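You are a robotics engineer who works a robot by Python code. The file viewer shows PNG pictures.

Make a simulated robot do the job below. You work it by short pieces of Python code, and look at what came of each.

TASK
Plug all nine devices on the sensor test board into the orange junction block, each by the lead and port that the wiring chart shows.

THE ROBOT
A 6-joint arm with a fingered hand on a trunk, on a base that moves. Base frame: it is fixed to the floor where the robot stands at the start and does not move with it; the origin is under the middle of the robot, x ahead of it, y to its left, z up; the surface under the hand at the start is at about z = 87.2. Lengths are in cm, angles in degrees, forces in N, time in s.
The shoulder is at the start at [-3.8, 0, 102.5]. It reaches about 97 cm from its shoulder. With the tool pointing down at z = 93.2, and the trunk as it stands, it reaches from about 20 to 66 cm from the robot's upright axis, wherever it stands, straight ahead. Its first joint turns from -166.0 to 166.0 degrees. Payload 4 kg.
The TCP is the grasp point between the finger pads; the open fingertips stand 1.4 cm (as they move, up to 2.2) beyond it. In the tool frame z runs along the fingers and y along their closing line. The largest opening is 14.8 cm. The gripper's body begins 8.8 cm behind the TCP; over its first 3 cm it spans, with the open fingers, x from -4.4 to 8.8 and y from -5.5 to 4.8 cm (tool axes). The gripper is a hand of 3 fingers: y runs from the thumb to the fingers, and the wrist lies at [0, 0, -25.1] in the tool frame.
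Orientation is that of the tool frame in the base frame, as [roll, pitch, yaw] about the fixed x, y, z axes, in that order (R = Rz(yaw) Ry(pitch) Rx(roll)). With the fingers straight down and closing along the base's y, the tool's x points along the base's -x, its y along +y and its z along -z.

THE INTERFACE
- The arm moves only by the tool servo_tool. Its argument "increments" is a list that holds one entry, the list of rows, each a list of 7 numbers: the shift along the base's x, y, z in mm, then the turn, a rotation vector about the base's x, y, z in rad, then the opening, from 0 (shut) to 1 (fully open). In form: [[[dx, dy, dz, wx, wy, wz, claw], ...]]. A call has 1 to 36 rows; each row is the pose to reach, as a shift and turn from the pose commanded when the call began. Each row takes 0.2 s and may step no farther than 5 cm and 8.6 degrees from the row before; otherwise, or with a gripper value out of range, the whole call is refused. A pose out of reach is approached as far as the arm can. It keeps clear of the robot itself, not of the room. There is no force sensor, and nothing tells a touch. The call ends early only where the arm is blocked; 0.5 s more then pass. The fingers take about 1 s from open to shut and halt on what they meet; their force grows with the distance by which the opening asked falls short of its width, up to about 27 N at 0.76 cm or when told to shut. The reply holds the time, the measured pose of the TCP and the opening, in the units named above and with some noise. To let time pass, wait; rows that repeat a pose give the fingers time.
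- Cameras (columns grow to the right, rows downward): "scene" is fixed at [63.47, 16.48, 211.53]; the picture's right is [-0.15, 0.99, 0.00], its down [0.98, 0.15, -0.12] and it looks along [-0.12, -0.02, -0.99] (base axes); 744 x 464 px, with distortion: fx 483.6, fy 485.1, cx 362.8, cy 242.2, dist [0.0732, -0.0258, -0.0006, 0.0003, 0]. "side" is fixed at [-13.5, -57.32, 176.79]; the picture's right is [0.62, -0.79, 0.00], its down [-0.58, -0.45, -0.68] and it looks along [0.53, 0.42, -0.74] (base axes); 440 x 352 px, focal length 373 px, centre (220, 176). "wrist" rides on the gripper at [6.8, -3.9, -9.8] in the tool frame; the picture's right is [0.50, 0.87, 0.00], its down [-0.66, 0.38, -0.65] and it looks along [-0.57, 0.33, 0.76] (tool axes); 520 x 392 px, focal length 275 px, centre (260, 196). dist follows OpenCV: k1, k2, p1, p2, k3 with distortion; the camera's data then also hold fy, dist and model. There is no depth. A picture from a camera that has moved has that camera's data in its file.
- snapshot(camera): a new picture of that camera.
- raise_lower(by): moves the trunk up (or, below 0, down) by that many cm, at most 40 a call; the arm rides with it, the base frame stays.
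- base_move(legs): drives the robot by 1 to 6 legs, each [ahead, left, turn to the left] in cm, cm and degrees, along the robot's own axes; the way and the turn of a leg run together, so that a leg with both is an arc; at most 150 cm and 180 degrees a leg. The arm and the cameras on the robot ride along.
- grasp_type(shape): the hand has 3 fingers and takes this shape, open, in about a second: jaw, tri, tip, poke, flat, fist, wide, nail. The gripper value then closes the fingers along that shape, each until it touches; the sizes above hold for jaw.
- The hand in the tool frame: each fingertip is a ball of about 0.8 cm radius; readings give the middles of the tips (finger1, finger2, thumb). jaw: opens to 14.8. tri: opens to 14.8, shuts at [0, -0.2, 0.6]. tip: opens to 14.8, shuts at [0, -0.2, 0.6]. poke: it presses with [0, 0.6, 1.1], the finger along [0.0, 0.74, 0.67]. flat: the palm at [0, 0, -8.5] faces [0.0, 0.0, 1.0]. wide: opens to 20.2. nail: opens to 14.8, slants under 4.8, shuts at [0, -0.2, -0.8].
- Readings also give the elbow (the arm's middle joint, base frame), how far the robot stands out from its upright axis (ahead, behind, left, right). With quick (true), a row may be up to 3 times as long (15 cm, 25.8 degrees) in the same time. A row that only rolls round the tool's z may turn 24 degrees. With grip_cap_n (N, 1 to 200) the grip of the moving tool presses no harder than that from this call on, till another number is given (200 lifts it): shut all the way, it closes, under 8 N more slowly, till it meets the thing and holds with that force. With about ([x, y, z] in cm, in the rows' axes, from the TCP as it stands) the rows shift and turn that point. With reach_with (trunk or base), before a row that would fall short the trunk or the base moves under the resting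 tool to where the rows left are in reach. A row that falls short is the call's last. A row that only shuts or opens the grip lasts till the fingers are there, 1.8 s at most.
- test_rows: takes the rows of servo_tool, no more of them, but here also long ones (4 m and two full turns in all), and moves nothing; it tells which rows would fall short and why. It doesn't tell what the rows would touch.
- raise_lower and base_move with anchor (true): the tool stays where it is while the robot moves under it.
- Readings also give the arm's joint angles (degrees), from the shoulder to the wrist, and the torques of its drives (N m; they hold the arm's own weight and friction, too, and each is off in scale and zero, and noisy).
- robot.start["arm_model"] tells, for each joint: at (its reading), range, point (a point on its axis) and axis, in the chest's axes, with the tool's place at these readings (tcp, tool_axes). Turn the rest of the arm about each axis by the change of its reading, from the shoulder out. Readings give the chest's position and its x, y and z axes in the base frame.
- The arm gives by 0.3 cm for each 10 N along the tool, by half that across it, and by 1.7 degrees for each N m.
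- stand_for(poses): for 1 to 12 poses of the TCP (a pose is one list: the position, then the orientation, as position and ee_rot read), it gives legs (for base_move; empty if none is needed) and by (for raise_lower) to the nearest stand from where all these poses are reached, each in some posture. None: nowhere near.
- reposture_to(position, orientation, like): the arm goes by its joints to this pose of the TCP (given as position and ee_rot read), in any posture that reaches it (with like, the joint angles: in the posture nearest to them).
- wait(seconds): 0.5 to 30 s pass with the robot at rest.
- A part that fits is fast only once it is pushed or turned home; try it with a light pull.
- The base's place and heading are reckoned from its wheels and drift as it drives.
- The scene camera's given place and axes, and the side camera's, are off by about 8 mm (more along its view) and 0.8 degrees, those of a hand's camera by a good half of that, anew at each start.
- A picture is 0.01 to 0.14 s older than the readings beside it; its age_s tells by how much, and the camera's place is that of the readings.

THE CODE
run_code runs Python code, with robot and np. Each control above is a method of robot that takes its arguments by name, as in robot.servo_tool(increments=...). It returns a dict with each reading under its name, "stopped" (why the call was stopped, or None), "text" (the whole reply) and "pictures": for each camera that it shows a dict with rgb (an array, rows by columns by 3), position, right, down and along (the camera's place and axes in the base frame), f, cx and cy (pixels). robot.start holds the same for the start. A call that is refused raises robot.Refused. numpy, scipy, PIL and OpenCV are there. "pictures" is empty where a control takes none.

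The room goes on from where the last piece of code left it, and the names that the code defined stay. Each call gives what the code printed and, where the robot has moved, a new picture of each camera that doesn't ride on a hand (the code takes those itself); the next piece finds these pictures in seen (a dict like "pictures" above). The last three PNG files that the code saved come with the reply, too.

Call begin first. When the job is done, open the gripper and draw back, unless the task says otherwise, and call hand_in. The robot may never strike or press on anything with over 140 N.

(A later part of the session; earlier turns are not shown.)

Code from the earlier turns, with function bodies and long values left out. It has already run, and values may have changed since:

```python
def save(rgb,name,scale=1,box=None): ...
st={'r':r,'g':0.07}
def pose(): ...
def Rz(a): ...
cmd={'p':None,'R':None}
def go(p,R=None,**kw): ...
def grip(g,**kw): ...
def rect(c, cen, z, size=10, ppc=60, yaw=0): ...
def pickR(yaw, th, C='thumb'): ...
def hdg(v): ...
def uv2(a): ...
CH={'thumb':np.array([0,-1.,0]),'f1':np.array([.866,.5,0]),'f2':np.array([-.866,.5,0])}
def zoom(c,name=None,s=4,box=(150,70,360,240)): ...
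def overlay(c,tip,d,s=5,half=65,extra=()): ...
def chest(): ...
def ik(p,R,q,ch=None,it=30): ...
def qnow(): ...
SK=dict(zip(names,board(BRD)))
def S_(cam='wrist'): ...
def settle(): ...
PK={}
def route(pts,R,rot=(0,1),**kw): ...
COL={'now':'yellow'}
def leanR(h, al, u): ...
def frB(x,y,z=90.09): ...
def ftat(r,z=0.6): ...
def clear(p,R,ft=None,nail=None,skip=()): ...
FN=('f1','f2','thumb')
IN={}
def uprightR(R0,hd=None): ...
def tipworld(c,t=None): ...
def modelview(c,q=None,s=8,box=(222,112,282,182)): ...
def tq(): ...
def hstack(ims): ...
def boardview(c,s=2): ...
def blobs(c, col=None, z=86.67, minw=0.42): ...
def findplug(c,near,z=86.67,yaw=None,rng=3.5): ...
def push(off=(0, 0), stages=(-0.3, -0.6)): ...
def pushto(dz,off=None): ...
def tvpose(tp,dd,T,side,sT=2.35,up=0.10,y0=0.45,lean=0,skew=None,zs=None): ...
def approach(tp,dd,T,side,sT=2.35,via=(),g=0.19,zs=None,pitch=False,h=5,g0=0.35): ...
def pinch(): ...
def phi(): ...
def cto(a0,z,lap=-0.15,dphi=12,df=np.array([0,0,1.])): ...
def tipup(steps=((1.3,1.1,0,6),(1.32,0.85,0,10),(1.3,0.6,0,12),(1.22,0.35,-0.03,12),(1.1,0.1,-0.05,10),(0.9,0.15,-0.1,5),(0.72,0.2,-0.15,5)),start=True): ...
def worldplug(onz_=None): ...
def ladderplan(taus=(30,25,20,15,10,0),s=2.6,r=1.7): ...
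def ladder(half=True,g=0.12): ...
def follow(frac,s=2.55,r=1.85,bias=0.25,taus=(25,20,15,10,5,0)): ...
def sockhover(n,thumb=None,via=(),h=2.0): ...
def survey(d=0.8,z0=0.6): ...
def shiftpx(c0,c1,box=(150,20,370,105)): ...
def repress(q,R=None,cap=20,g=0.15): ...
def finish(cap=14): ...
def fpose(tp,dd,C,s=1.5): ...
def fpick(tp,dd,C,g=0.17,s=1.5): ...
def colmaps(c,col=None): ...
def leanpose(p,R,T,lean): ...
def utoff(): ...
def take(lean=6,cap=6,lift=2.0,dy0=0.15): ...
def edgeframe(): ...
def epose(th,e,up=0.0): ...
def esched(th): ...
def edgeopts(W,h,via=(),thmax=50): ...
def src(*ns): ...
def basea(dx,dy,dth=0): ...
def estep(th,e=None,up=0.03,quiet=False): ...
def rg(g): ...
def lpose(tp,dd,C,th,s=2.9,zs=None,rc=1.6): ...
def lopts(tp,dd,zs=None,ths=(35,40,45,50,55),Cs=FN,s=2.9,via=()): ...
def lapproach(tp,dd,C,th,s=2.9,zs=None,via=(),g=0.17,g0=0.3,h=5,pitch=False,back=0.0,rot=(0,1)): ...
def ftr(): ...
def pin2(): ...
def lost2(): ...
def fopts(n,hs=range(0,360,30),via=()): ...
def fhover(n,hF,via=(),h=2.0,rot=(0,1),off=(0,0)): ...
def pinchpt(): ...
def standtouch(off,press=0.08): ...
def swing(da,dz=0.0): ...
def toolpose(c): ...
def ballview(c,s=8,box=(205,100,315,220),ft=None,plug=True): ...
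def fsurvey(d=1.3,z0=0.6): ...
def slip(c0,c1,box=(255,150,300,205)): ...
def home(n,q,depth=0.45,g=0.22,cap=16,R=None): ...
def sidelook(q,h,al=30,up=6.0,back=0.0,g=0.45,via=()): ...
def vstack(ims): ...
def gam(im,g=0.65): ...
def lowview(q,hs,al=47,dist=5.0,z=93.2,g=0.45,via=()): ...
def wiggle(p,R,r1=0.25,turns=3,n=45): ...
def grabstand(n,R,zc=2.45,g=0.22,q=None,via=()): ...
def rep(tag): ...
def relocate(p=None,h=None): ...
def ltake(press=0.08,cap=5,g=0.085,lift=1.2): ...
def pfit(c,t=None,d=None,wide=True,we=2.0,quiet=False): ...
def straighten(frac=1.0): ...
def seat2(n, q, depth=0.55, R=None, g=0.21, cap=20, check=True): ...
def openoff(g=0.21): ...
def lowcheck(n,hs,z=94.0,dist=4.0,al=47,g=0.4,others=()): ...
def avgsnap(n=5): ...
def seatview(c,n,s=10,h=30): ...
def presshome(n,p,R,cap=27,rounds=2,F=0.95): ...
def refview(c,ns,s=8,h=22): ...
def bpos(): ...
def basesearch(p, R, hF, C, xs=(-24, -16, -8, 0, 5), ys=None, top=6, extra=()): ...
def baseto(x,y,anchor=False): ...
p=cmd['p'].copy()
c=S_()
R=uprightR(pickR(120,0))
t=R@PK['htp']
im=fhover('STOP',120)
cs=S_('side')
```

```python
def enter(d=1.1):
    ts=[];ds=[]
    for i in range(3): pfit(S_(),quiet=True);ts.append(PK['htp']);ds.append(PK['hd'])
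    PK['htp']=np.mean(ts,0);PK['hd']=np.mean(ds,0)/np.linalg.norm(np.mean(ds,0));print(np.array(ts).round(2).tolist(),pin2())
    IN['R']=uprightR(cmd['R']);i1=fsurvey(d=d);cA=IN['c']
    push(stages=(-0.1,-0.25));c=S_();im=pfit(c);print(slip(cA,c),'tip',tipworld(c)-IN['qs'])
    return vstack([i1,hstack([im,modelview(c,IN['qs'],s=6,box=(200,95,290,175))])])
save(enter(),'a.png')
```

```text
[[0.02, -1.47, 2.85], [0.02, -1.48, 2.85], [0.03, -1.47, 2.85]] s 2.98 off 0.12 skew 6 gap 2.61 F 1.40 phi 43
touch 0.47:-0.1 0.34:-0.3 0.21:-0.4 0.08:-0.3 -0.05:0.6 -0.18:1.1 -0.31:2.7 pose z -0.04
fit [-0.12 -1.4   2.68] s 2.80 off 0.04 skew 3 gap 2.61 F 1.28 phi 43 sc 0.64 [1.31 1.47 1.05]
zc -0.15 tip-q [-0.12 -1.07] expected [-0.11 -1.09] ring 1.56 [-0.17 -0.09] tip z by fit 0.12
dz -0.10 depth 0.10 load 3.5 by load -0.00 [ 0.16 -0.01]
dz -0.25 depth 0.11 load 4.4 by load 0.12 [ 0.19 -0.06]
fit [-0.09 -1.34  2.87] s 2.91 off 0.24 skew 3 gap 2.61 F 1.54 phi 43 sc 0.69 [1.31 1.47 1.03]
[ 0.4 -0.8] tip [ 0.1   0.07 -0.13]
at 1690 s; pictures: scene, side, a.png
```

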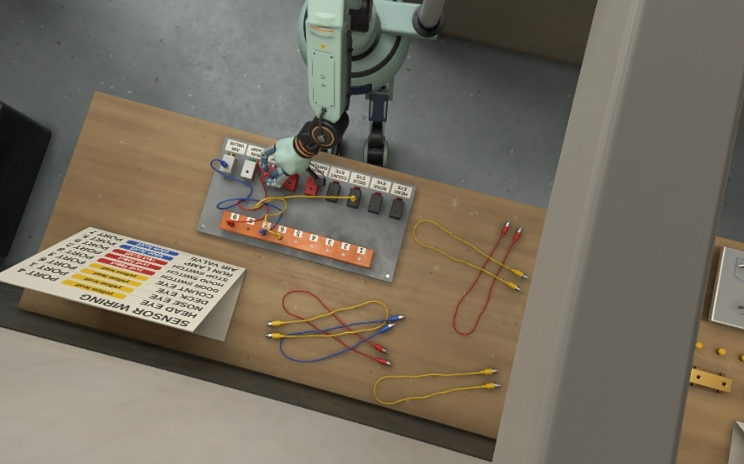

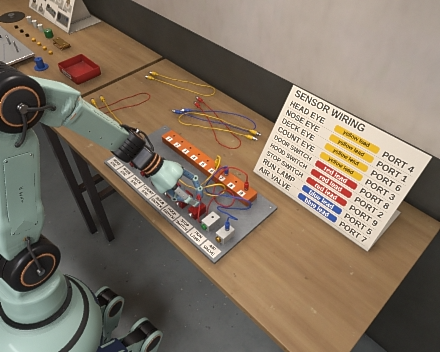

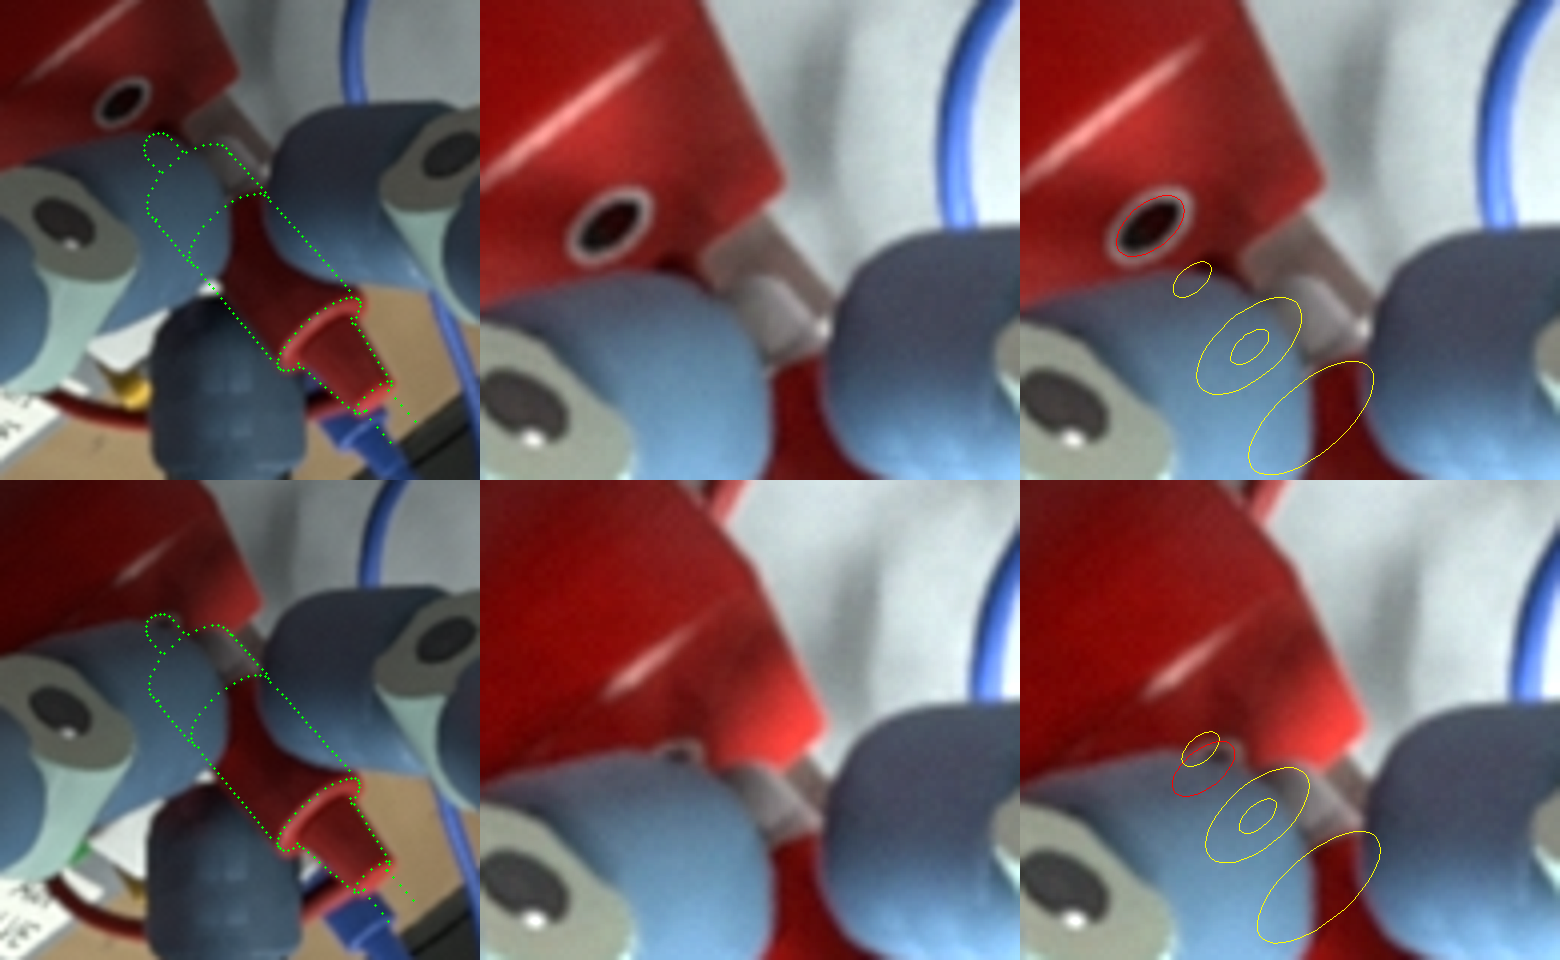

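```python
def feel(off,dz=-0.25):
    p0=IN['p0']+[off[0],off[1],0]
    go(p0+[0,0,0.45],hold=0,step=0.3);go(p0+[0,0,0.2],hold=1,step=0.25);t0=np.array(tq())
    go(p0+[0,0,dz],hold=2,step=0.2);T=[];E=[]
    for i in range(3): c=S_();T.append(np.array(tq())-t0);E.append(pose()[0]-cmd['p'])
    t=np.mean(T,0);e=np.mean(E,0);print('off',np.round(off,2),'load %.1f'%(t[0]+2*t[1]),'depth %.2f'%(-dz-e[2]),e[:2],'slip',slip(IN['c'],c))
    IN['t0']=t0;IN['off']=np.array(off,float);return t[0]+2*t[1],c
c=S_();rt=np.array(c['right'])[:2];print('right',np.array(c['right']),'down',np.array(c['down']),'u',IN['u'])
res=[feel(o) for o in ((-0.17,0),(0,0))]
save(hstack([gam(zoom(r[1],s=8,box=(215,110,275,170))) for r in res]),'a.png')
```

```text
right [ 0.75 -0.3   0.58] down [-0.64 -0.15  0.75] u [-0.1  -0.99]
off [-0.17  0.  ] load 2.0 depth 0.13 [ 0.01 -0.04] slip [-0.4 -0.6]
off [0 0] load 3.5 depth 0.14 [-0.11 -0.01] slip [-0.4 -1.4]
at 1695 s; pictures: scene, side, a.png
```

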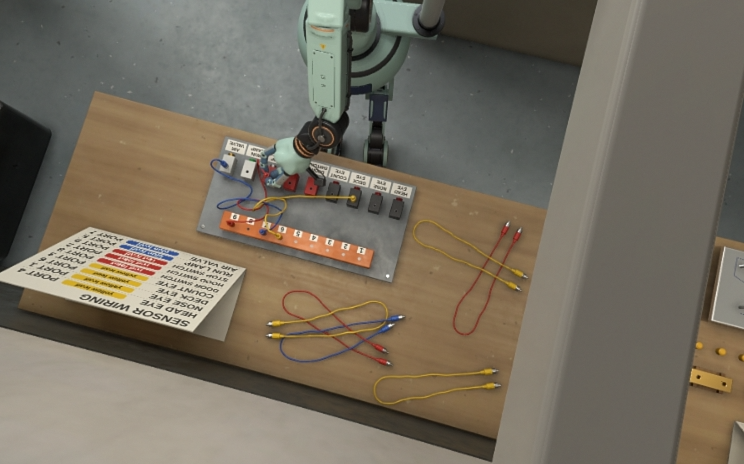

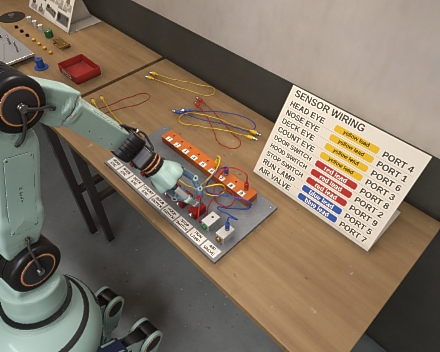

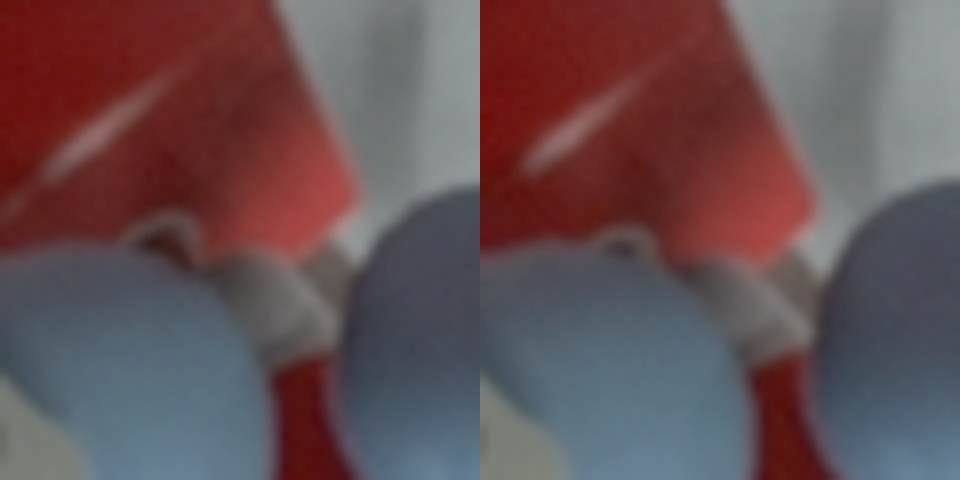

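```python
def drive(stages=(-0.45,-0.65,-0.85,-1.05,-1.25,-1.45),caps=(8,13),maxslip=4.5,maxld=12.5):
    ims=[]
    for cap in caps:
        grip(0,grip_cap_n=cap);c=S_();im=pfit(c)
        if PK['hs']<0.4: save(im,'z.png');raise RuntimeError('lost?')
    cA=IN['cA']=c;ims.append(im)
    for dz in stages:
        d,ld=pushto(dz);c=S_();im=pfit(c,quiet=True);sl=slip(cA,c);print('    slip',sl,pin2(),'clr',clear(pose()[0],cmd['R'])[0],'tip',tipworld(c)-IN['qs'])
        if np.linalg.norm(sl)>maxslip or ld>maxld: break
    return hstack(ims+[im,gam(zoom(c,s=8,box=(215,110,275,170)))])
feel((-0.17,0));save(drive(stages=(-0.45,-0.65)),'a.png')
```

```text
off [-0.17  0.  ] load 4.3 depth 0.24 [0.   0.09] slip [-0.4 -0.8]
fit [-0.1  -1.47  2.62] s 2.89 off 0.13 skew -2 gap 2.42 F 1.13 phi 44 sc 0.61 [1.29 1.3  0.8 ]
fit [-0.31 -1.44  2.56] s 2.66 off 0.52 skew -4 gap 2.17 F 1.29 phi 51 sc 0.50 [1.09 1.14 0.4 ]
dz -0.45 depth 0.35 load 7.8 by load 0.22 [-0.03  0.02]
    slip [ 1.2 -0.2] s 2.69 off 0.85 skew 1 gap 2.17 F 1.62 phi 50 clr 1.45 tip [-0.04  0.07 -0.28]
dz -0.65 depth 0.56 load 6.3 by load 0.46 [0.04 0.02]
    slip [2.6 0.6] s 2.52 off 0.71 skew -1 gap 2.11 F 1.47 phi 51 clr 1.24 tip [-0.28  0.18 -0.21]
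at 1700 s; pictures: scene, side, a.png
```

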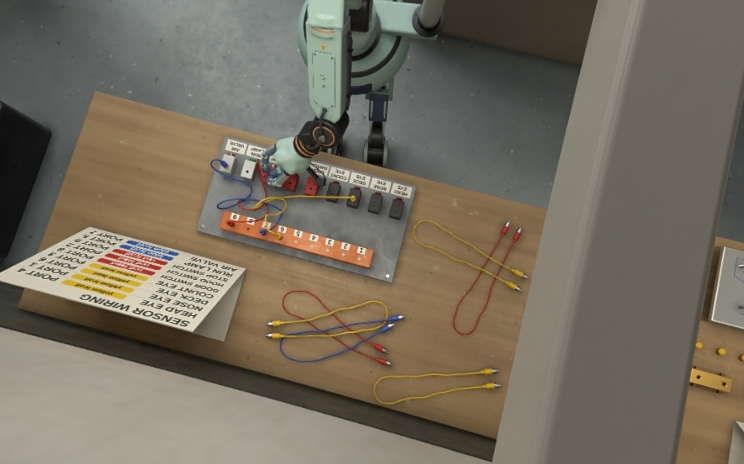

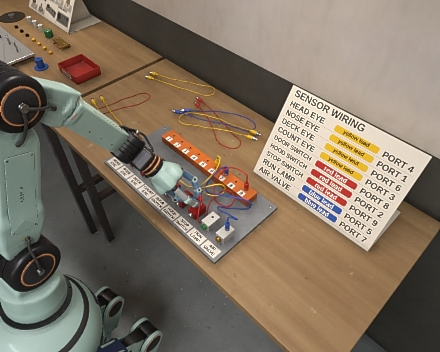

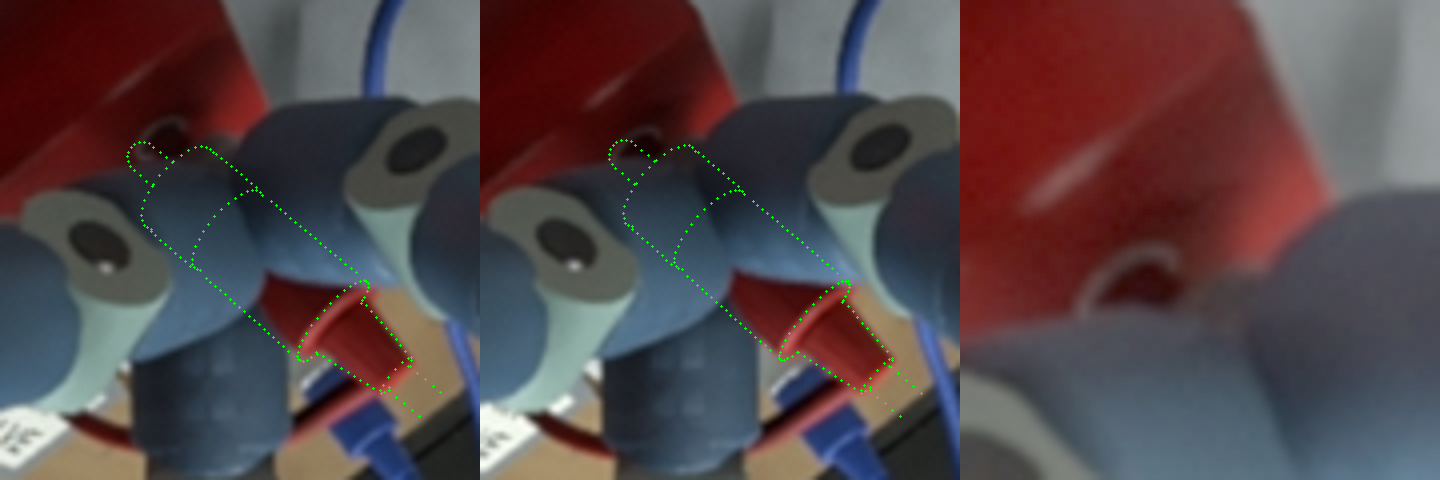

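```python
pushto(-0.6);straighten(0.9);c=S_();i0=pfit(c);cA=c;ims=[i0]
for dz in (-0.8,-0.95):
    d,ld=pushto(dz);c=S_();im=pfit(c);sl=slip(cA,c,(262,155,305,205));print('    slip',sl,'tip',tipworld(c)-IN['qs']);ims.append(im)
    if np.linalg.norm(sl)>3.5: break
save(hstack(ims+[gam(zoom(c,s=8,box=(215,110,275,170)))]),'a.png')
```

```text
dz -0.60 depth 0.56 load 5.8 by load 0.42 [0.04 0.02]
straighten 9.0 deg
fit [-0.23 -1.16  2.54] s 2.43 off 0.77 skew -1 gap 2.11 F 1.52 phi 52 sc 0.54 [1.09 1.08 0.4 ]
dz -0.80 depth 0.62 load 9.4 by load 0.52 [-0.02  0.03]
fit [-0.2  -1.15  2.44] s 2.34 off 0.75 skew -1 gap 2.11 F 1.50 phi 54 sc 0.58 [1.09 1.08 0.4 ]
    slip [1.2 0.6] tip [-0.31  0.14 -0.25]
dz -0.95 depth 0.70 load 8.2 by load 0.70 [ 0.09 -0.08]
fit [-0.11 -1.14  2.25] s 2.16 off 0.79 skew 1 gap 2.11 F 1.51 phi 58 sc 0.60 [1.09 1.08 0.4 ]
    slip [2.4 0.6] tip [-0.15  0.23 -0.3 ]
at 1704 s; pictures: scene, side, a.png
```

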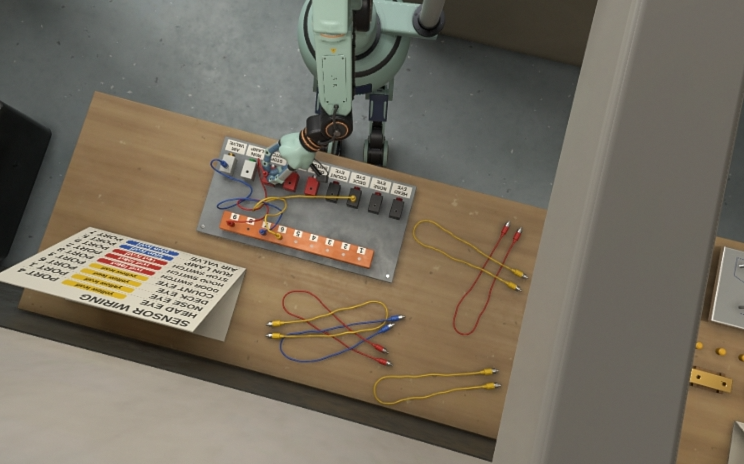

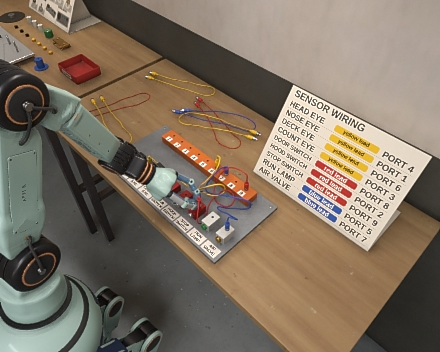

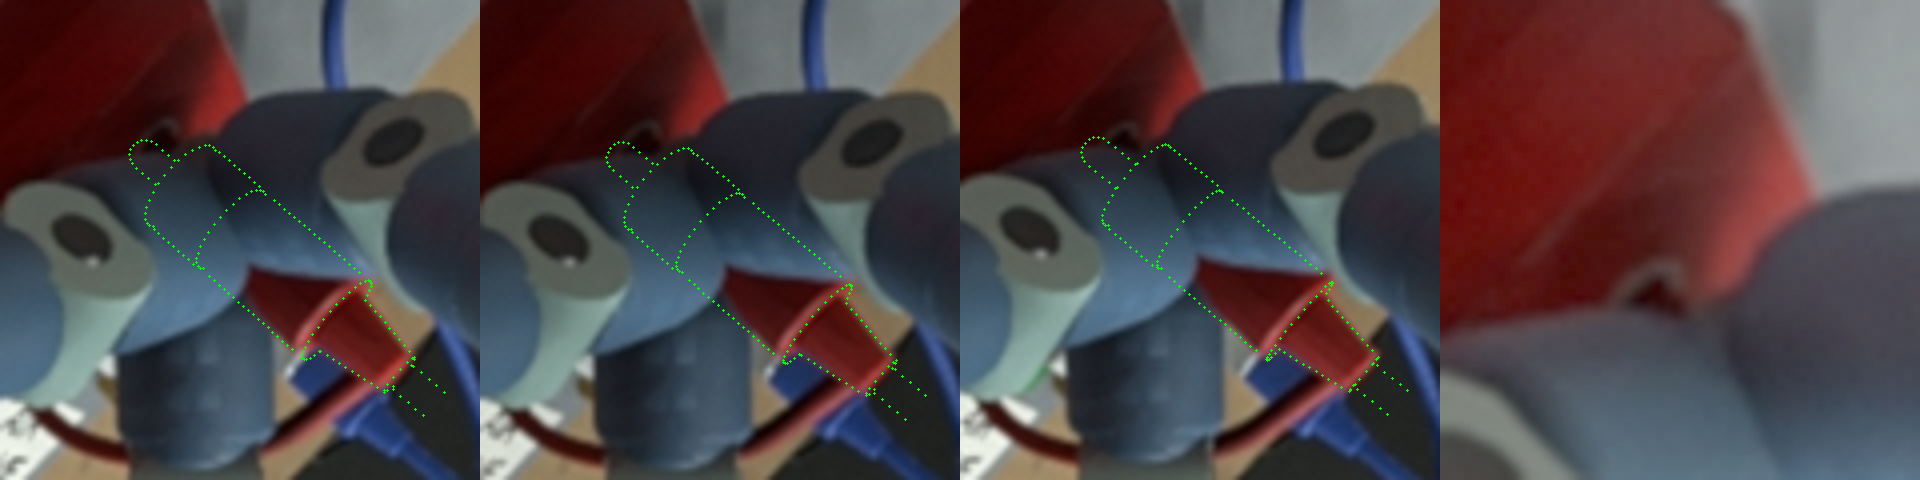

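```python
i0=openoff();c=S_();save(hstack([i0,boardview(c,2)]),'a.png')
```

```text
STOP stand fit [ 0.05 -0.58  0.08  0.28 -1.28] 0.59
at 1707 s; pictures: scene, side, a.png
```

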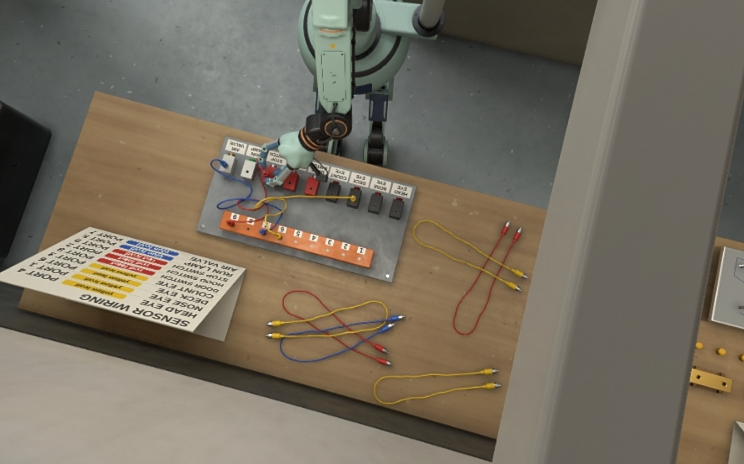

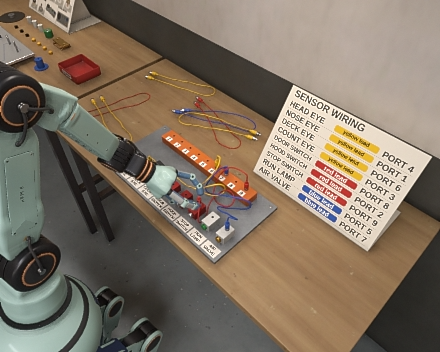

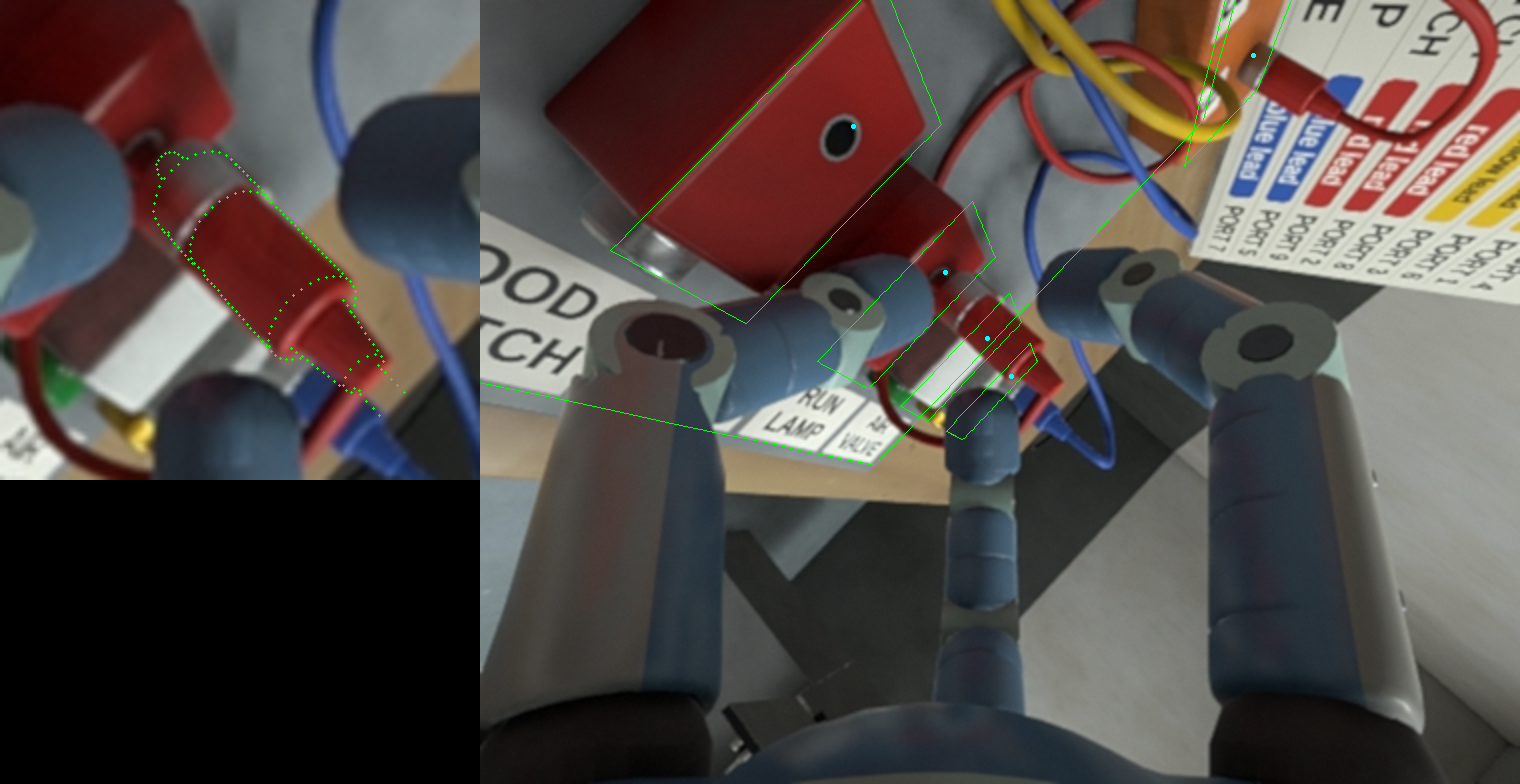

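```python
def seat3(n,hF,q=None,depth=0.4,g=0.21,rounds=3):
    q=IN['qs'] if q is None else q;R=pickR(hF,0,'thumb')
    p=np.array([q[0],q[1],90.09+2.25+0.88-depth])-R@[0,-0.05,0]
    print(clear(p,R,ftat(rg(g)),skip=('plug '+n,)),clear(p-[0,0,0.5],R,ftat(1.3),skip=('plug '+n,)))
    go(p,R,g=g,step=0.3,astep=4,hold=1);settle();c=S_();i0=gam(zoom(c,s=4,box=(205,95,295,215)))
    IN.update(ph=p,Rh=R)
    c0,c1=presshome(n,p,R,cap=24,rounds=rounds,F=0.85);c2=S_()
    return hstack([i0]+[gam(zoom(k,s=4,box=(205,95,295,215))) for k in (c0,c1)]+[zoom(c2,s=1,box=(0,0,520,392))])
im=seat3('STOP',78);save(im,'a.png')
lowcheck('STOP',(115,100,130));c=avgsnap();save(vstack([seatview(c,'STOP'),refview(c,('HOOD','STOP','RUN'))]),'b.png')
```

```text
(1.33, 'STOP', 7) (0.83, 'STOP', 0)
radii [1.27 1.42 1.07] [1.16 1.23 1.  ]
press dz -0.28 load 14 | wig dz -0.40 load 11 | press dz -0.64 load 15 | wig dz -0.67 load 14 | press dz -0.61 load 19 | wig dz -0.63 load 18 | last dz -0.63 load 18 | free dz -0.56 load -1 | pull dz -0.54 load -9 | again dz -0.64 load 13 | 
115 (1.32, 'HOOD', 0) True
at 1750 s; pictures: scene, side, a.png, b.png
```

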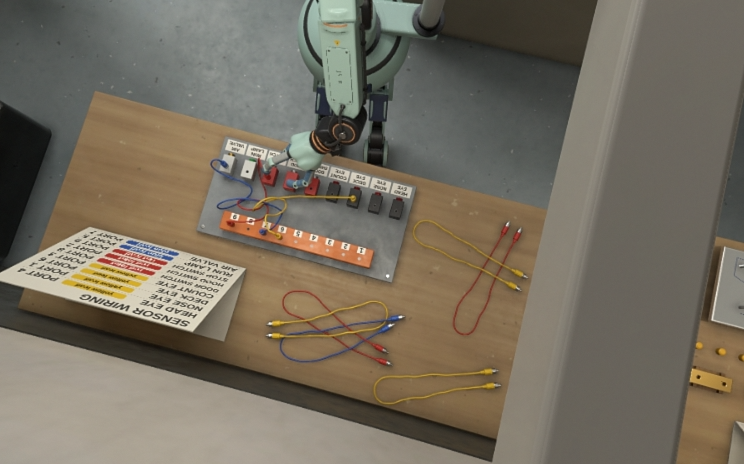

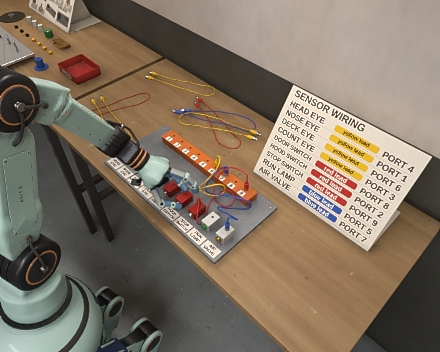

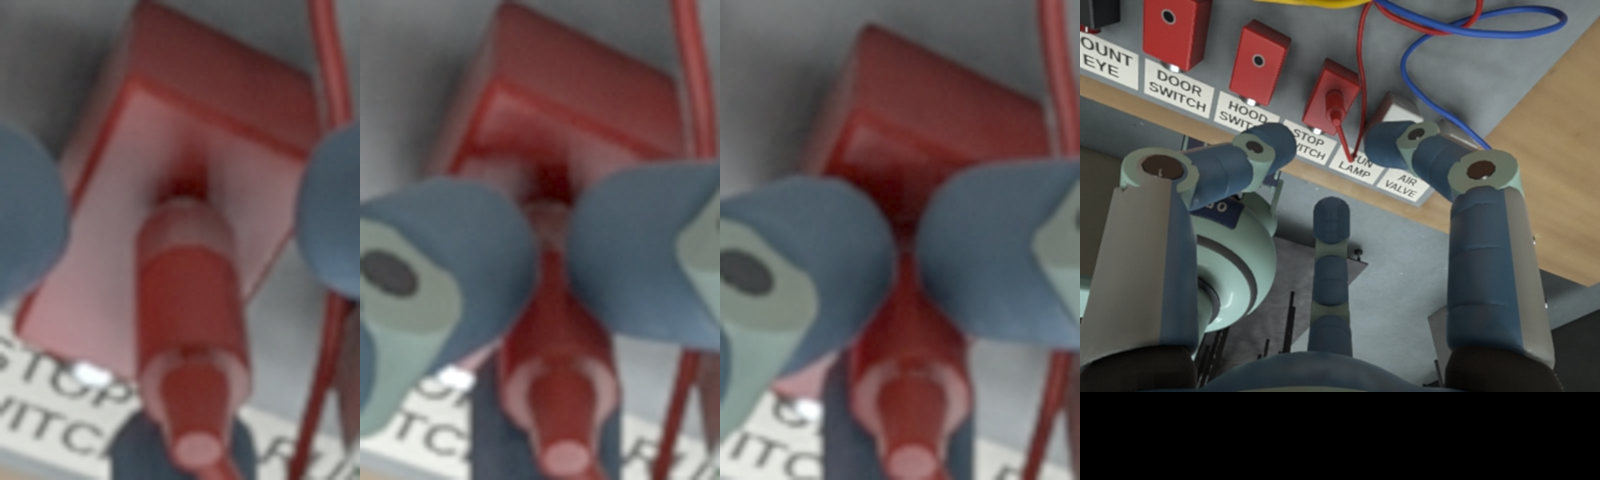

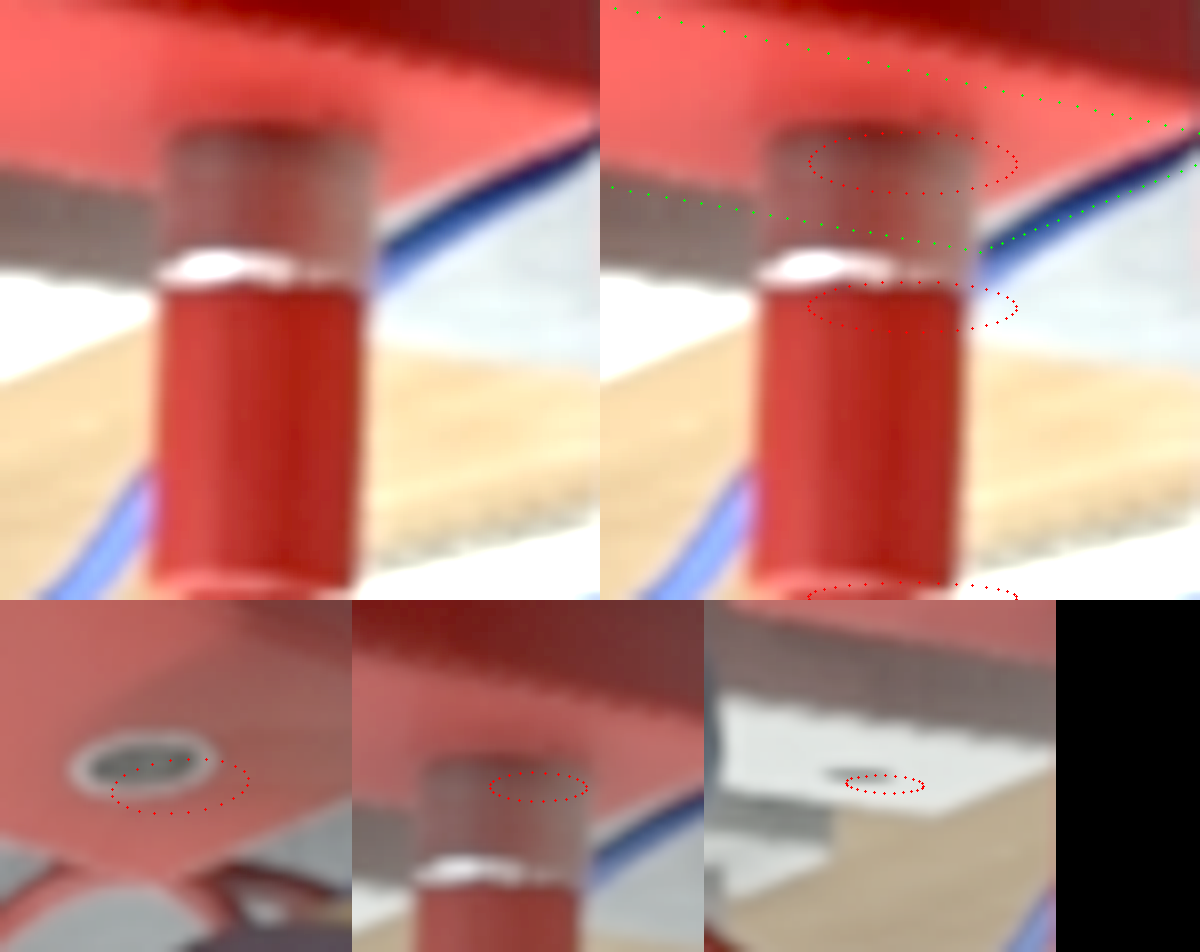

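```python
go(cmd['p']+[0,0,10]);route([[40,0,108]],pickR(110,0),g=0.6)
baseto(6,10);c=relocate(frB(-7,8,103),60)
route([[62,10,108]],leanR(200,12,[-0.87,0.5]),g=1.0);settle();c=S_();save(c['rgb'],'a.png',2.5);CM=c
cs=S_('scene');print(qnow(),st['r']['stands out'])
```

```text
[5.92, 9.96, -0.1] [48.44, 7.14, 108.04] None
board shift [-0.12  0.04] yaw -0.04 n 3 res med 0.01 max 0.02
board shift [-0. -0.] yaw -0.00 n 3 res med 0.01 max 0.02
[ 2.1 16.5 71.7  5.3 69.9 96.4] [64.0, 31.3, 35.3, 26.0]
at 1761 s; pictures: scene, side, a.png
```

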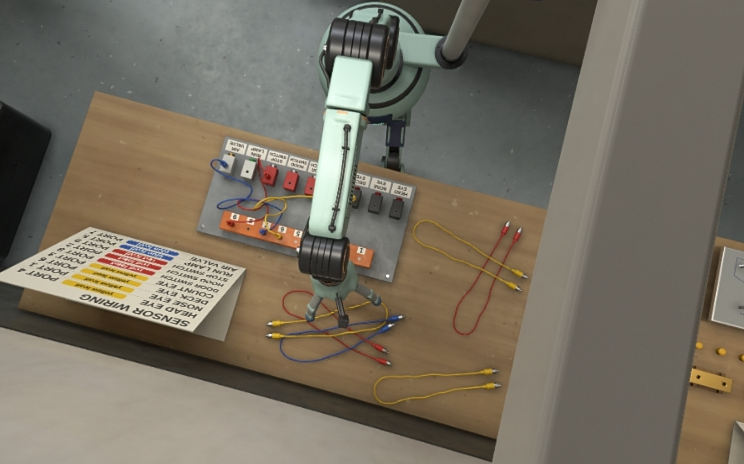

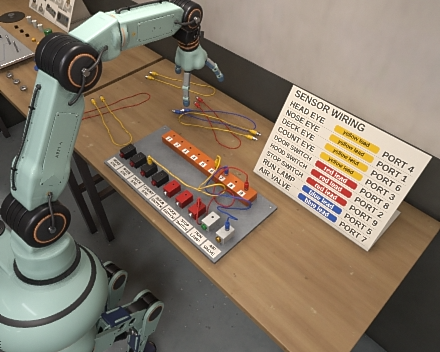

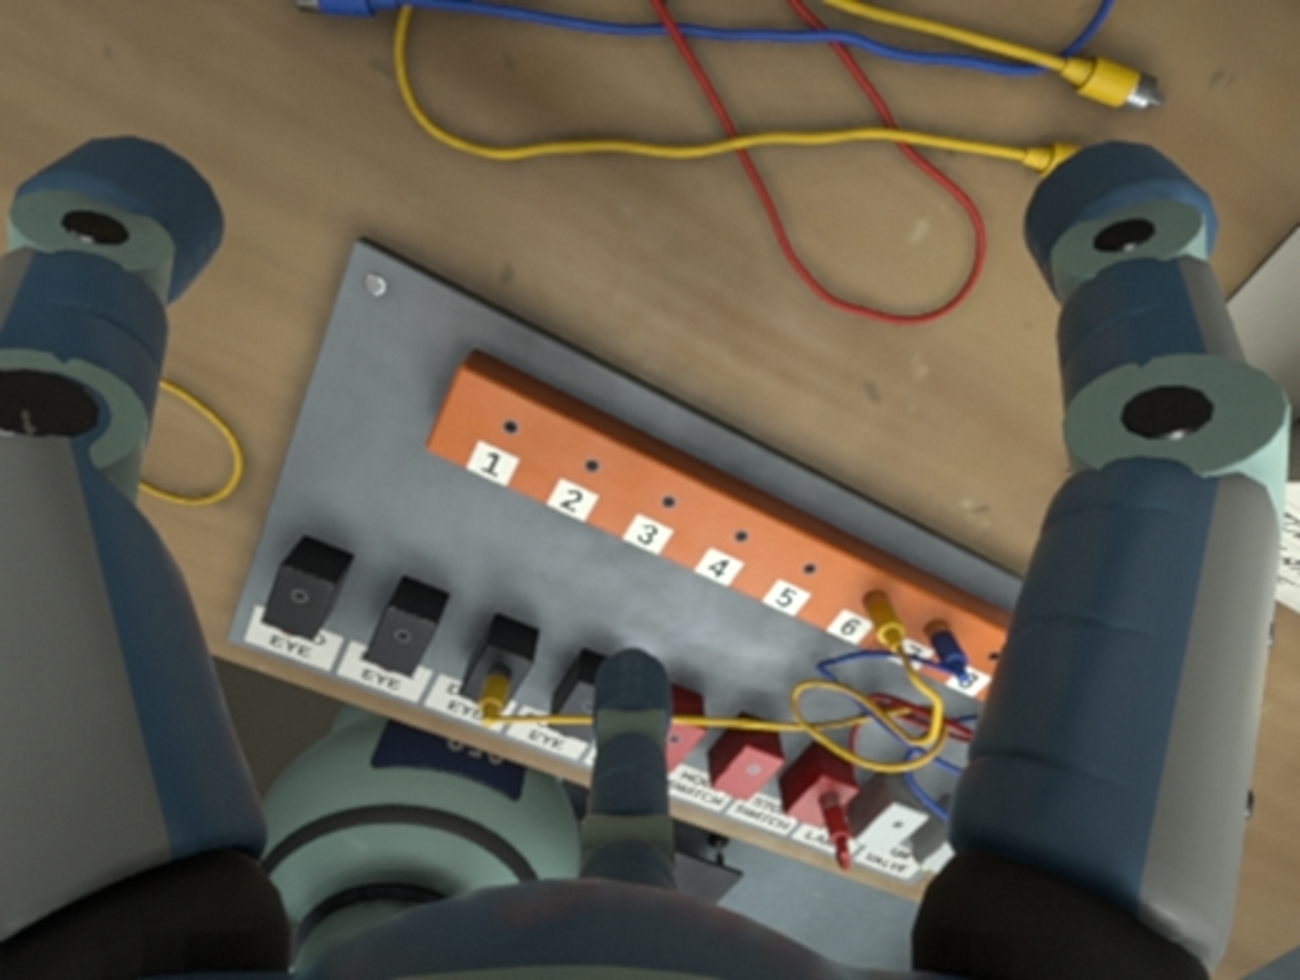

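```python
route([[67,11,104]],leanR(0,0,[-0.87,0.5]),g=1.0);settle();c=CM=avgsnap(3)
im=rect(c,np.array([71,11,86.3]),86.3,size=44,ppc=28);save(im,'a.png');save(c['rgb'],'b.png',2.5);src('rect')
```

```text
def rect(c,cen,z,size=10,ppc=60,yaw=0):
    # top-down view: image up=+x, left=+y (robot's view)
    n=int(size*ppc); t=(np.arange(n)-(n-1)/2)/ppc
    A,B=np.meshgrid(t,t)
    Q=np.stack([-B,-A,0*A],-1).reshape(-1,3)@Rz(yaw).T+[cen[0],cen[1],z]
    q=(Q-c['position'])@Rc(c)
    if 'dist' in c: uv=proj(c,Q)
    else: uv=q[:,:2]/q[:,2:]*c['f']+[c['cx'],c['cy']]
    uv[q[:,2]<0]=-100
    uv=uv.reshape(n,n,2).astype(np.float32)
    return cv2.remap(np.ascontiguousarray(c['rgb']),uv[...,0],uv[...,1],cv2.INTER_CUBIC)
at 1769 s; pictures: scene, side, a.png, b.png
```

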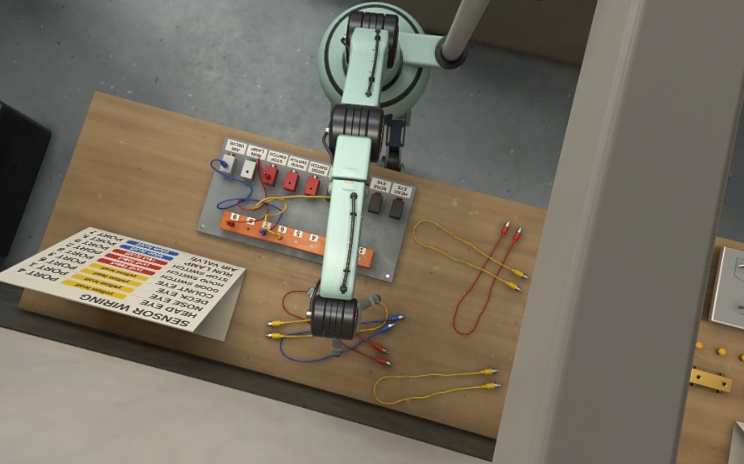

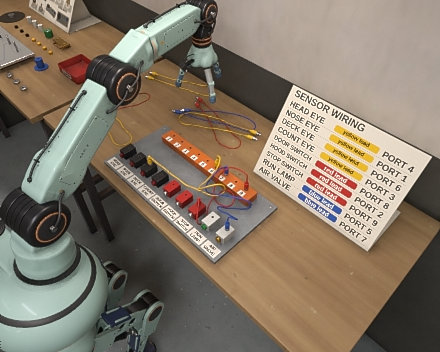

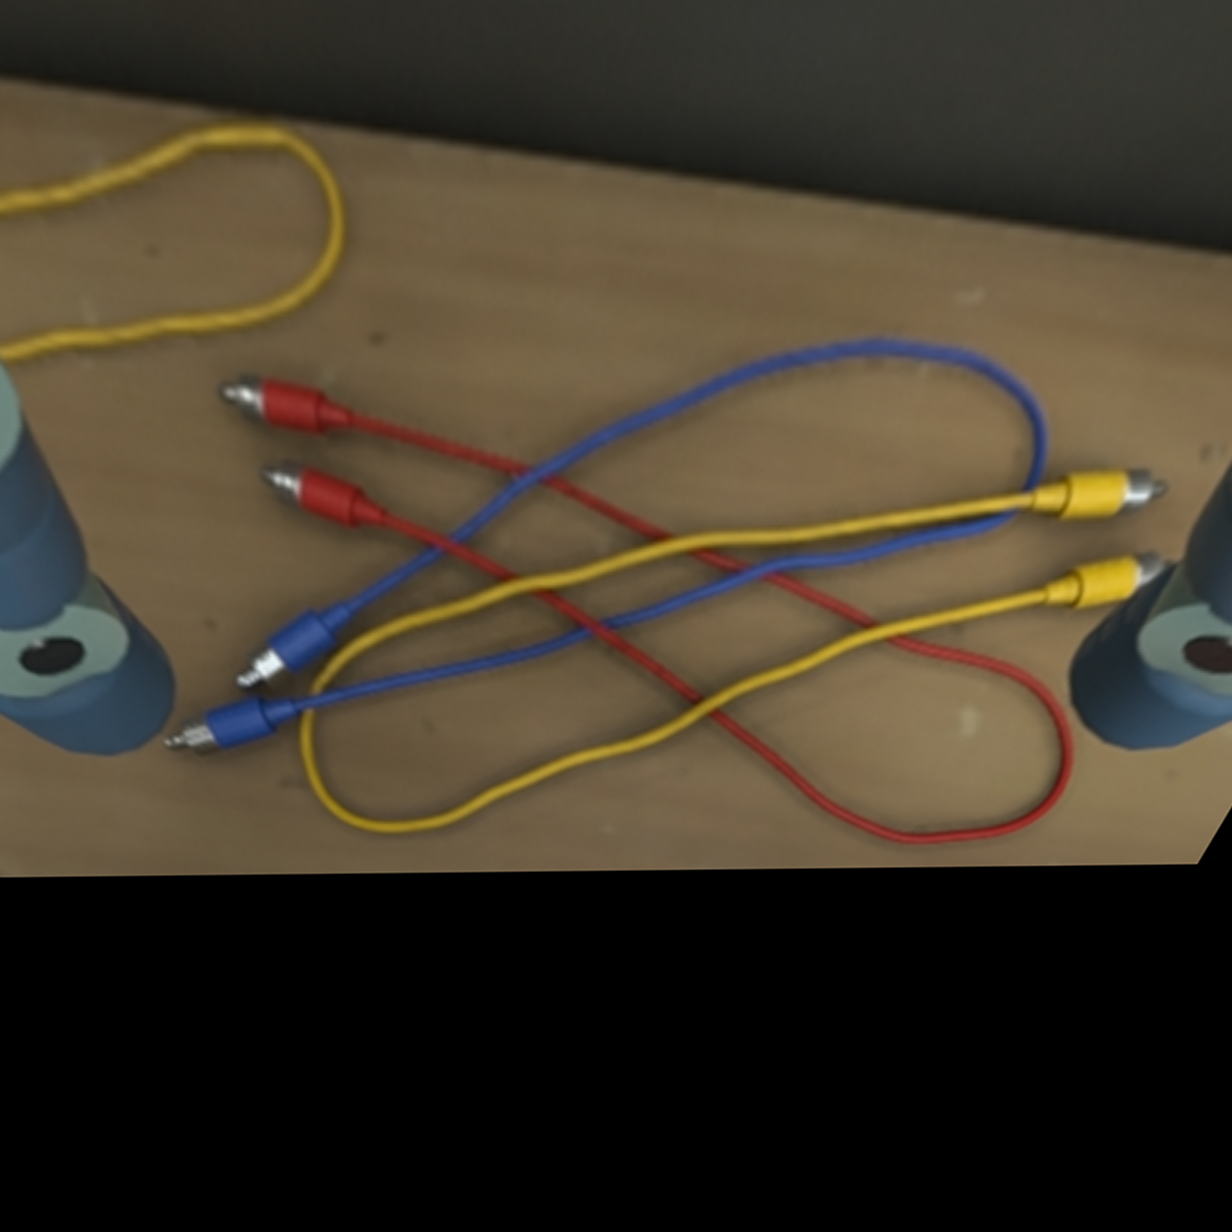

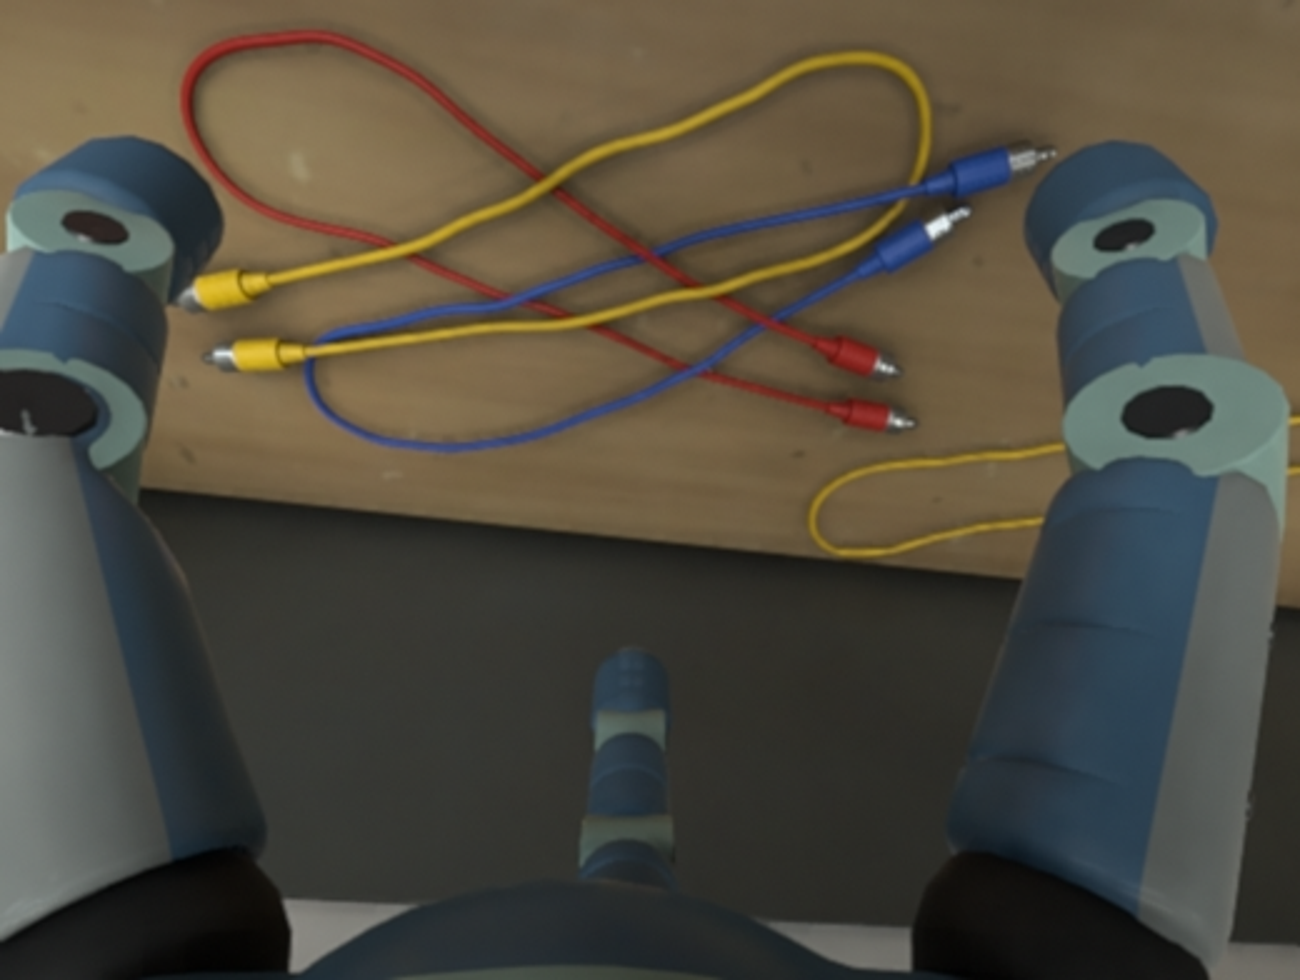

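```python
COL['now']='yellow';print([b[0].round(1) for b in blobs(CM,None,86.67)])
Y1=findplug(CM,(71.9,-6),yaw=-78,rng=2);Y2=findplug(CM,(75,-5.7),yaw=-87,rng=2)
COL['now']='blue';B1=findplug(CM,(67.2,24.4),yaw=103,rng=2);B2=findplug(CM,(70,22),yaw=128,rng=2)
COL['now']='red';R1=findplug(CM,(75,21),yaw=68,rng=2);R2=findplug(CM,(78,22),yaw=80,rng=2)
P5ref=SK['p5'].copy()
cp,cR=chest();print(cp,st['r']['trunk travel left (down, up)'])
def reachtest(p,R,bx,by):
    b=bpos();ch=(cp+[bx-b[0],by-b[1],0],cR);hd=hdg(p-ch[0]);j6=(180-hdg(R@CH['thumb'])+hd+180)%360-180
    q,e=ik(p,R,[-hd,40,50,0,80,j6],ch,it=80);return q.round(),round(e,2)
for T in FN:
    p,R=tvpose(*Y1,T,1);print(T,reachtest(p,R,6.5,-3),reachtest(p+[0,0,5],R,6.5,-3))
```

```text
[array([72. , -5.8, 86.7]), array([75.1, -5.4, 86.7]), array([87.7, 24.5, 86.7])]
plug [72.58 -8.62 86.67] -77.7 0.87
plug [75.37 -8.29 86.67] -84.6 0.86
plug [66.36 26.77 86.67] 106.1 0.75
plug [68.48 24.27 86.67] 123.9 0.77
plug [75.94 23.5  86.67] 68.9 0.77
plug [78.82 24.87 86.67] 76.6 0.78
[ -0.99  10.17 102.99] [-17.5, 14.2]
f1 (array([ 3., 51., 42.,  1., 76., 55.]), np.float64(0.0)) (array([ 3., 50., 36.,  1., 83., 55.]), np.float64(0.0))
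f2 (array([  3.,  51.,  42.,   1.,  76., -65.]), np.float64(0.0)) (array([  3.,  50.,  36.,   1.,  83., -65.]), np.float64(0.0))
thumb (array([  3.,  51.,  42.,   1.,  76., 175.]), np.float64(0.0)) (array([  3.,  50.,  36.,   1.,  83., 175.]), np.float64(0.0))
at 1769 s; pictures: none, as the robot has not moved
```

```python
def separate(tp,dd,T,side,dist=3.5,via=(),sT=2.6,along=0.0,turn=0):
    im=approach(tp,dd,T,side,sT=sT,g=0.18,via=via);p,R=PK['p'],PK['R']
    go(p+[0,0,0.22],R,step=0.2,hold=1);e=pose()[0]-cmd['p'];v=-uv2(hdg(PK['dd'])+side*90)*dist+along*PK['dd']
    go(p+[0,0,0.22]+v,Rz(turn)@R,step=0.4,astep=3,hold=2);print('err',e,pose()[0]-cmd['p'])
    go(cmd['p']-v/np.linalg.norm(v)*0.25,step=0.25,hold=1);c=S_()
    go(cmd['p']+[0,0,2],step=0.6);go(cmd['p']+[0,0,3],g=0.5,step=1.5,hold=1);settle();c2=S_()
    t2,d2=findplug(c2,(PK['tp']-2.7*PK['dd']+v)[:2],yaw=hdg(PK['dd'])+turn,rng=2.2)
    return (t2,d2),hstack([im,zoom(c,s=2,box=(140,60,380,300)),overlay(c2,t2,d2,s=2,half=120)])
route([[60,5,106]],pickR(120,0),g=0.5);baseto(6.5,3)
COL['now']='yellow'
Y1,im=separate(*Y1,'f1',1,via=[[68,-4,98]]);save(im,'a.png')
```

```text
[6.06, 2.86, -0.2] [60.55, -2.07, 106.02] None
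5cm [72.59 -8.6  86.67] -76.9 -0.0 0.77
2.0 [72.6  -8.54 86.67] -78.2 -0.0 0.69 off [0.07 0.08 0.  ] (5.38, 'chart', 24)
0.4 [72.52 -8.75 86.67] -78.9 -0.0 0.7 off [-0.04 -0.2   0.  ] (5.18, 'chart', 24)
err [ 0.14  0.12 -0.16] [ 0.2  -0.05  0.13]
plug [69.51 -9.55 86.67] -83.7 0.79
at 1792 s; pictures: scene, side, a.png
```

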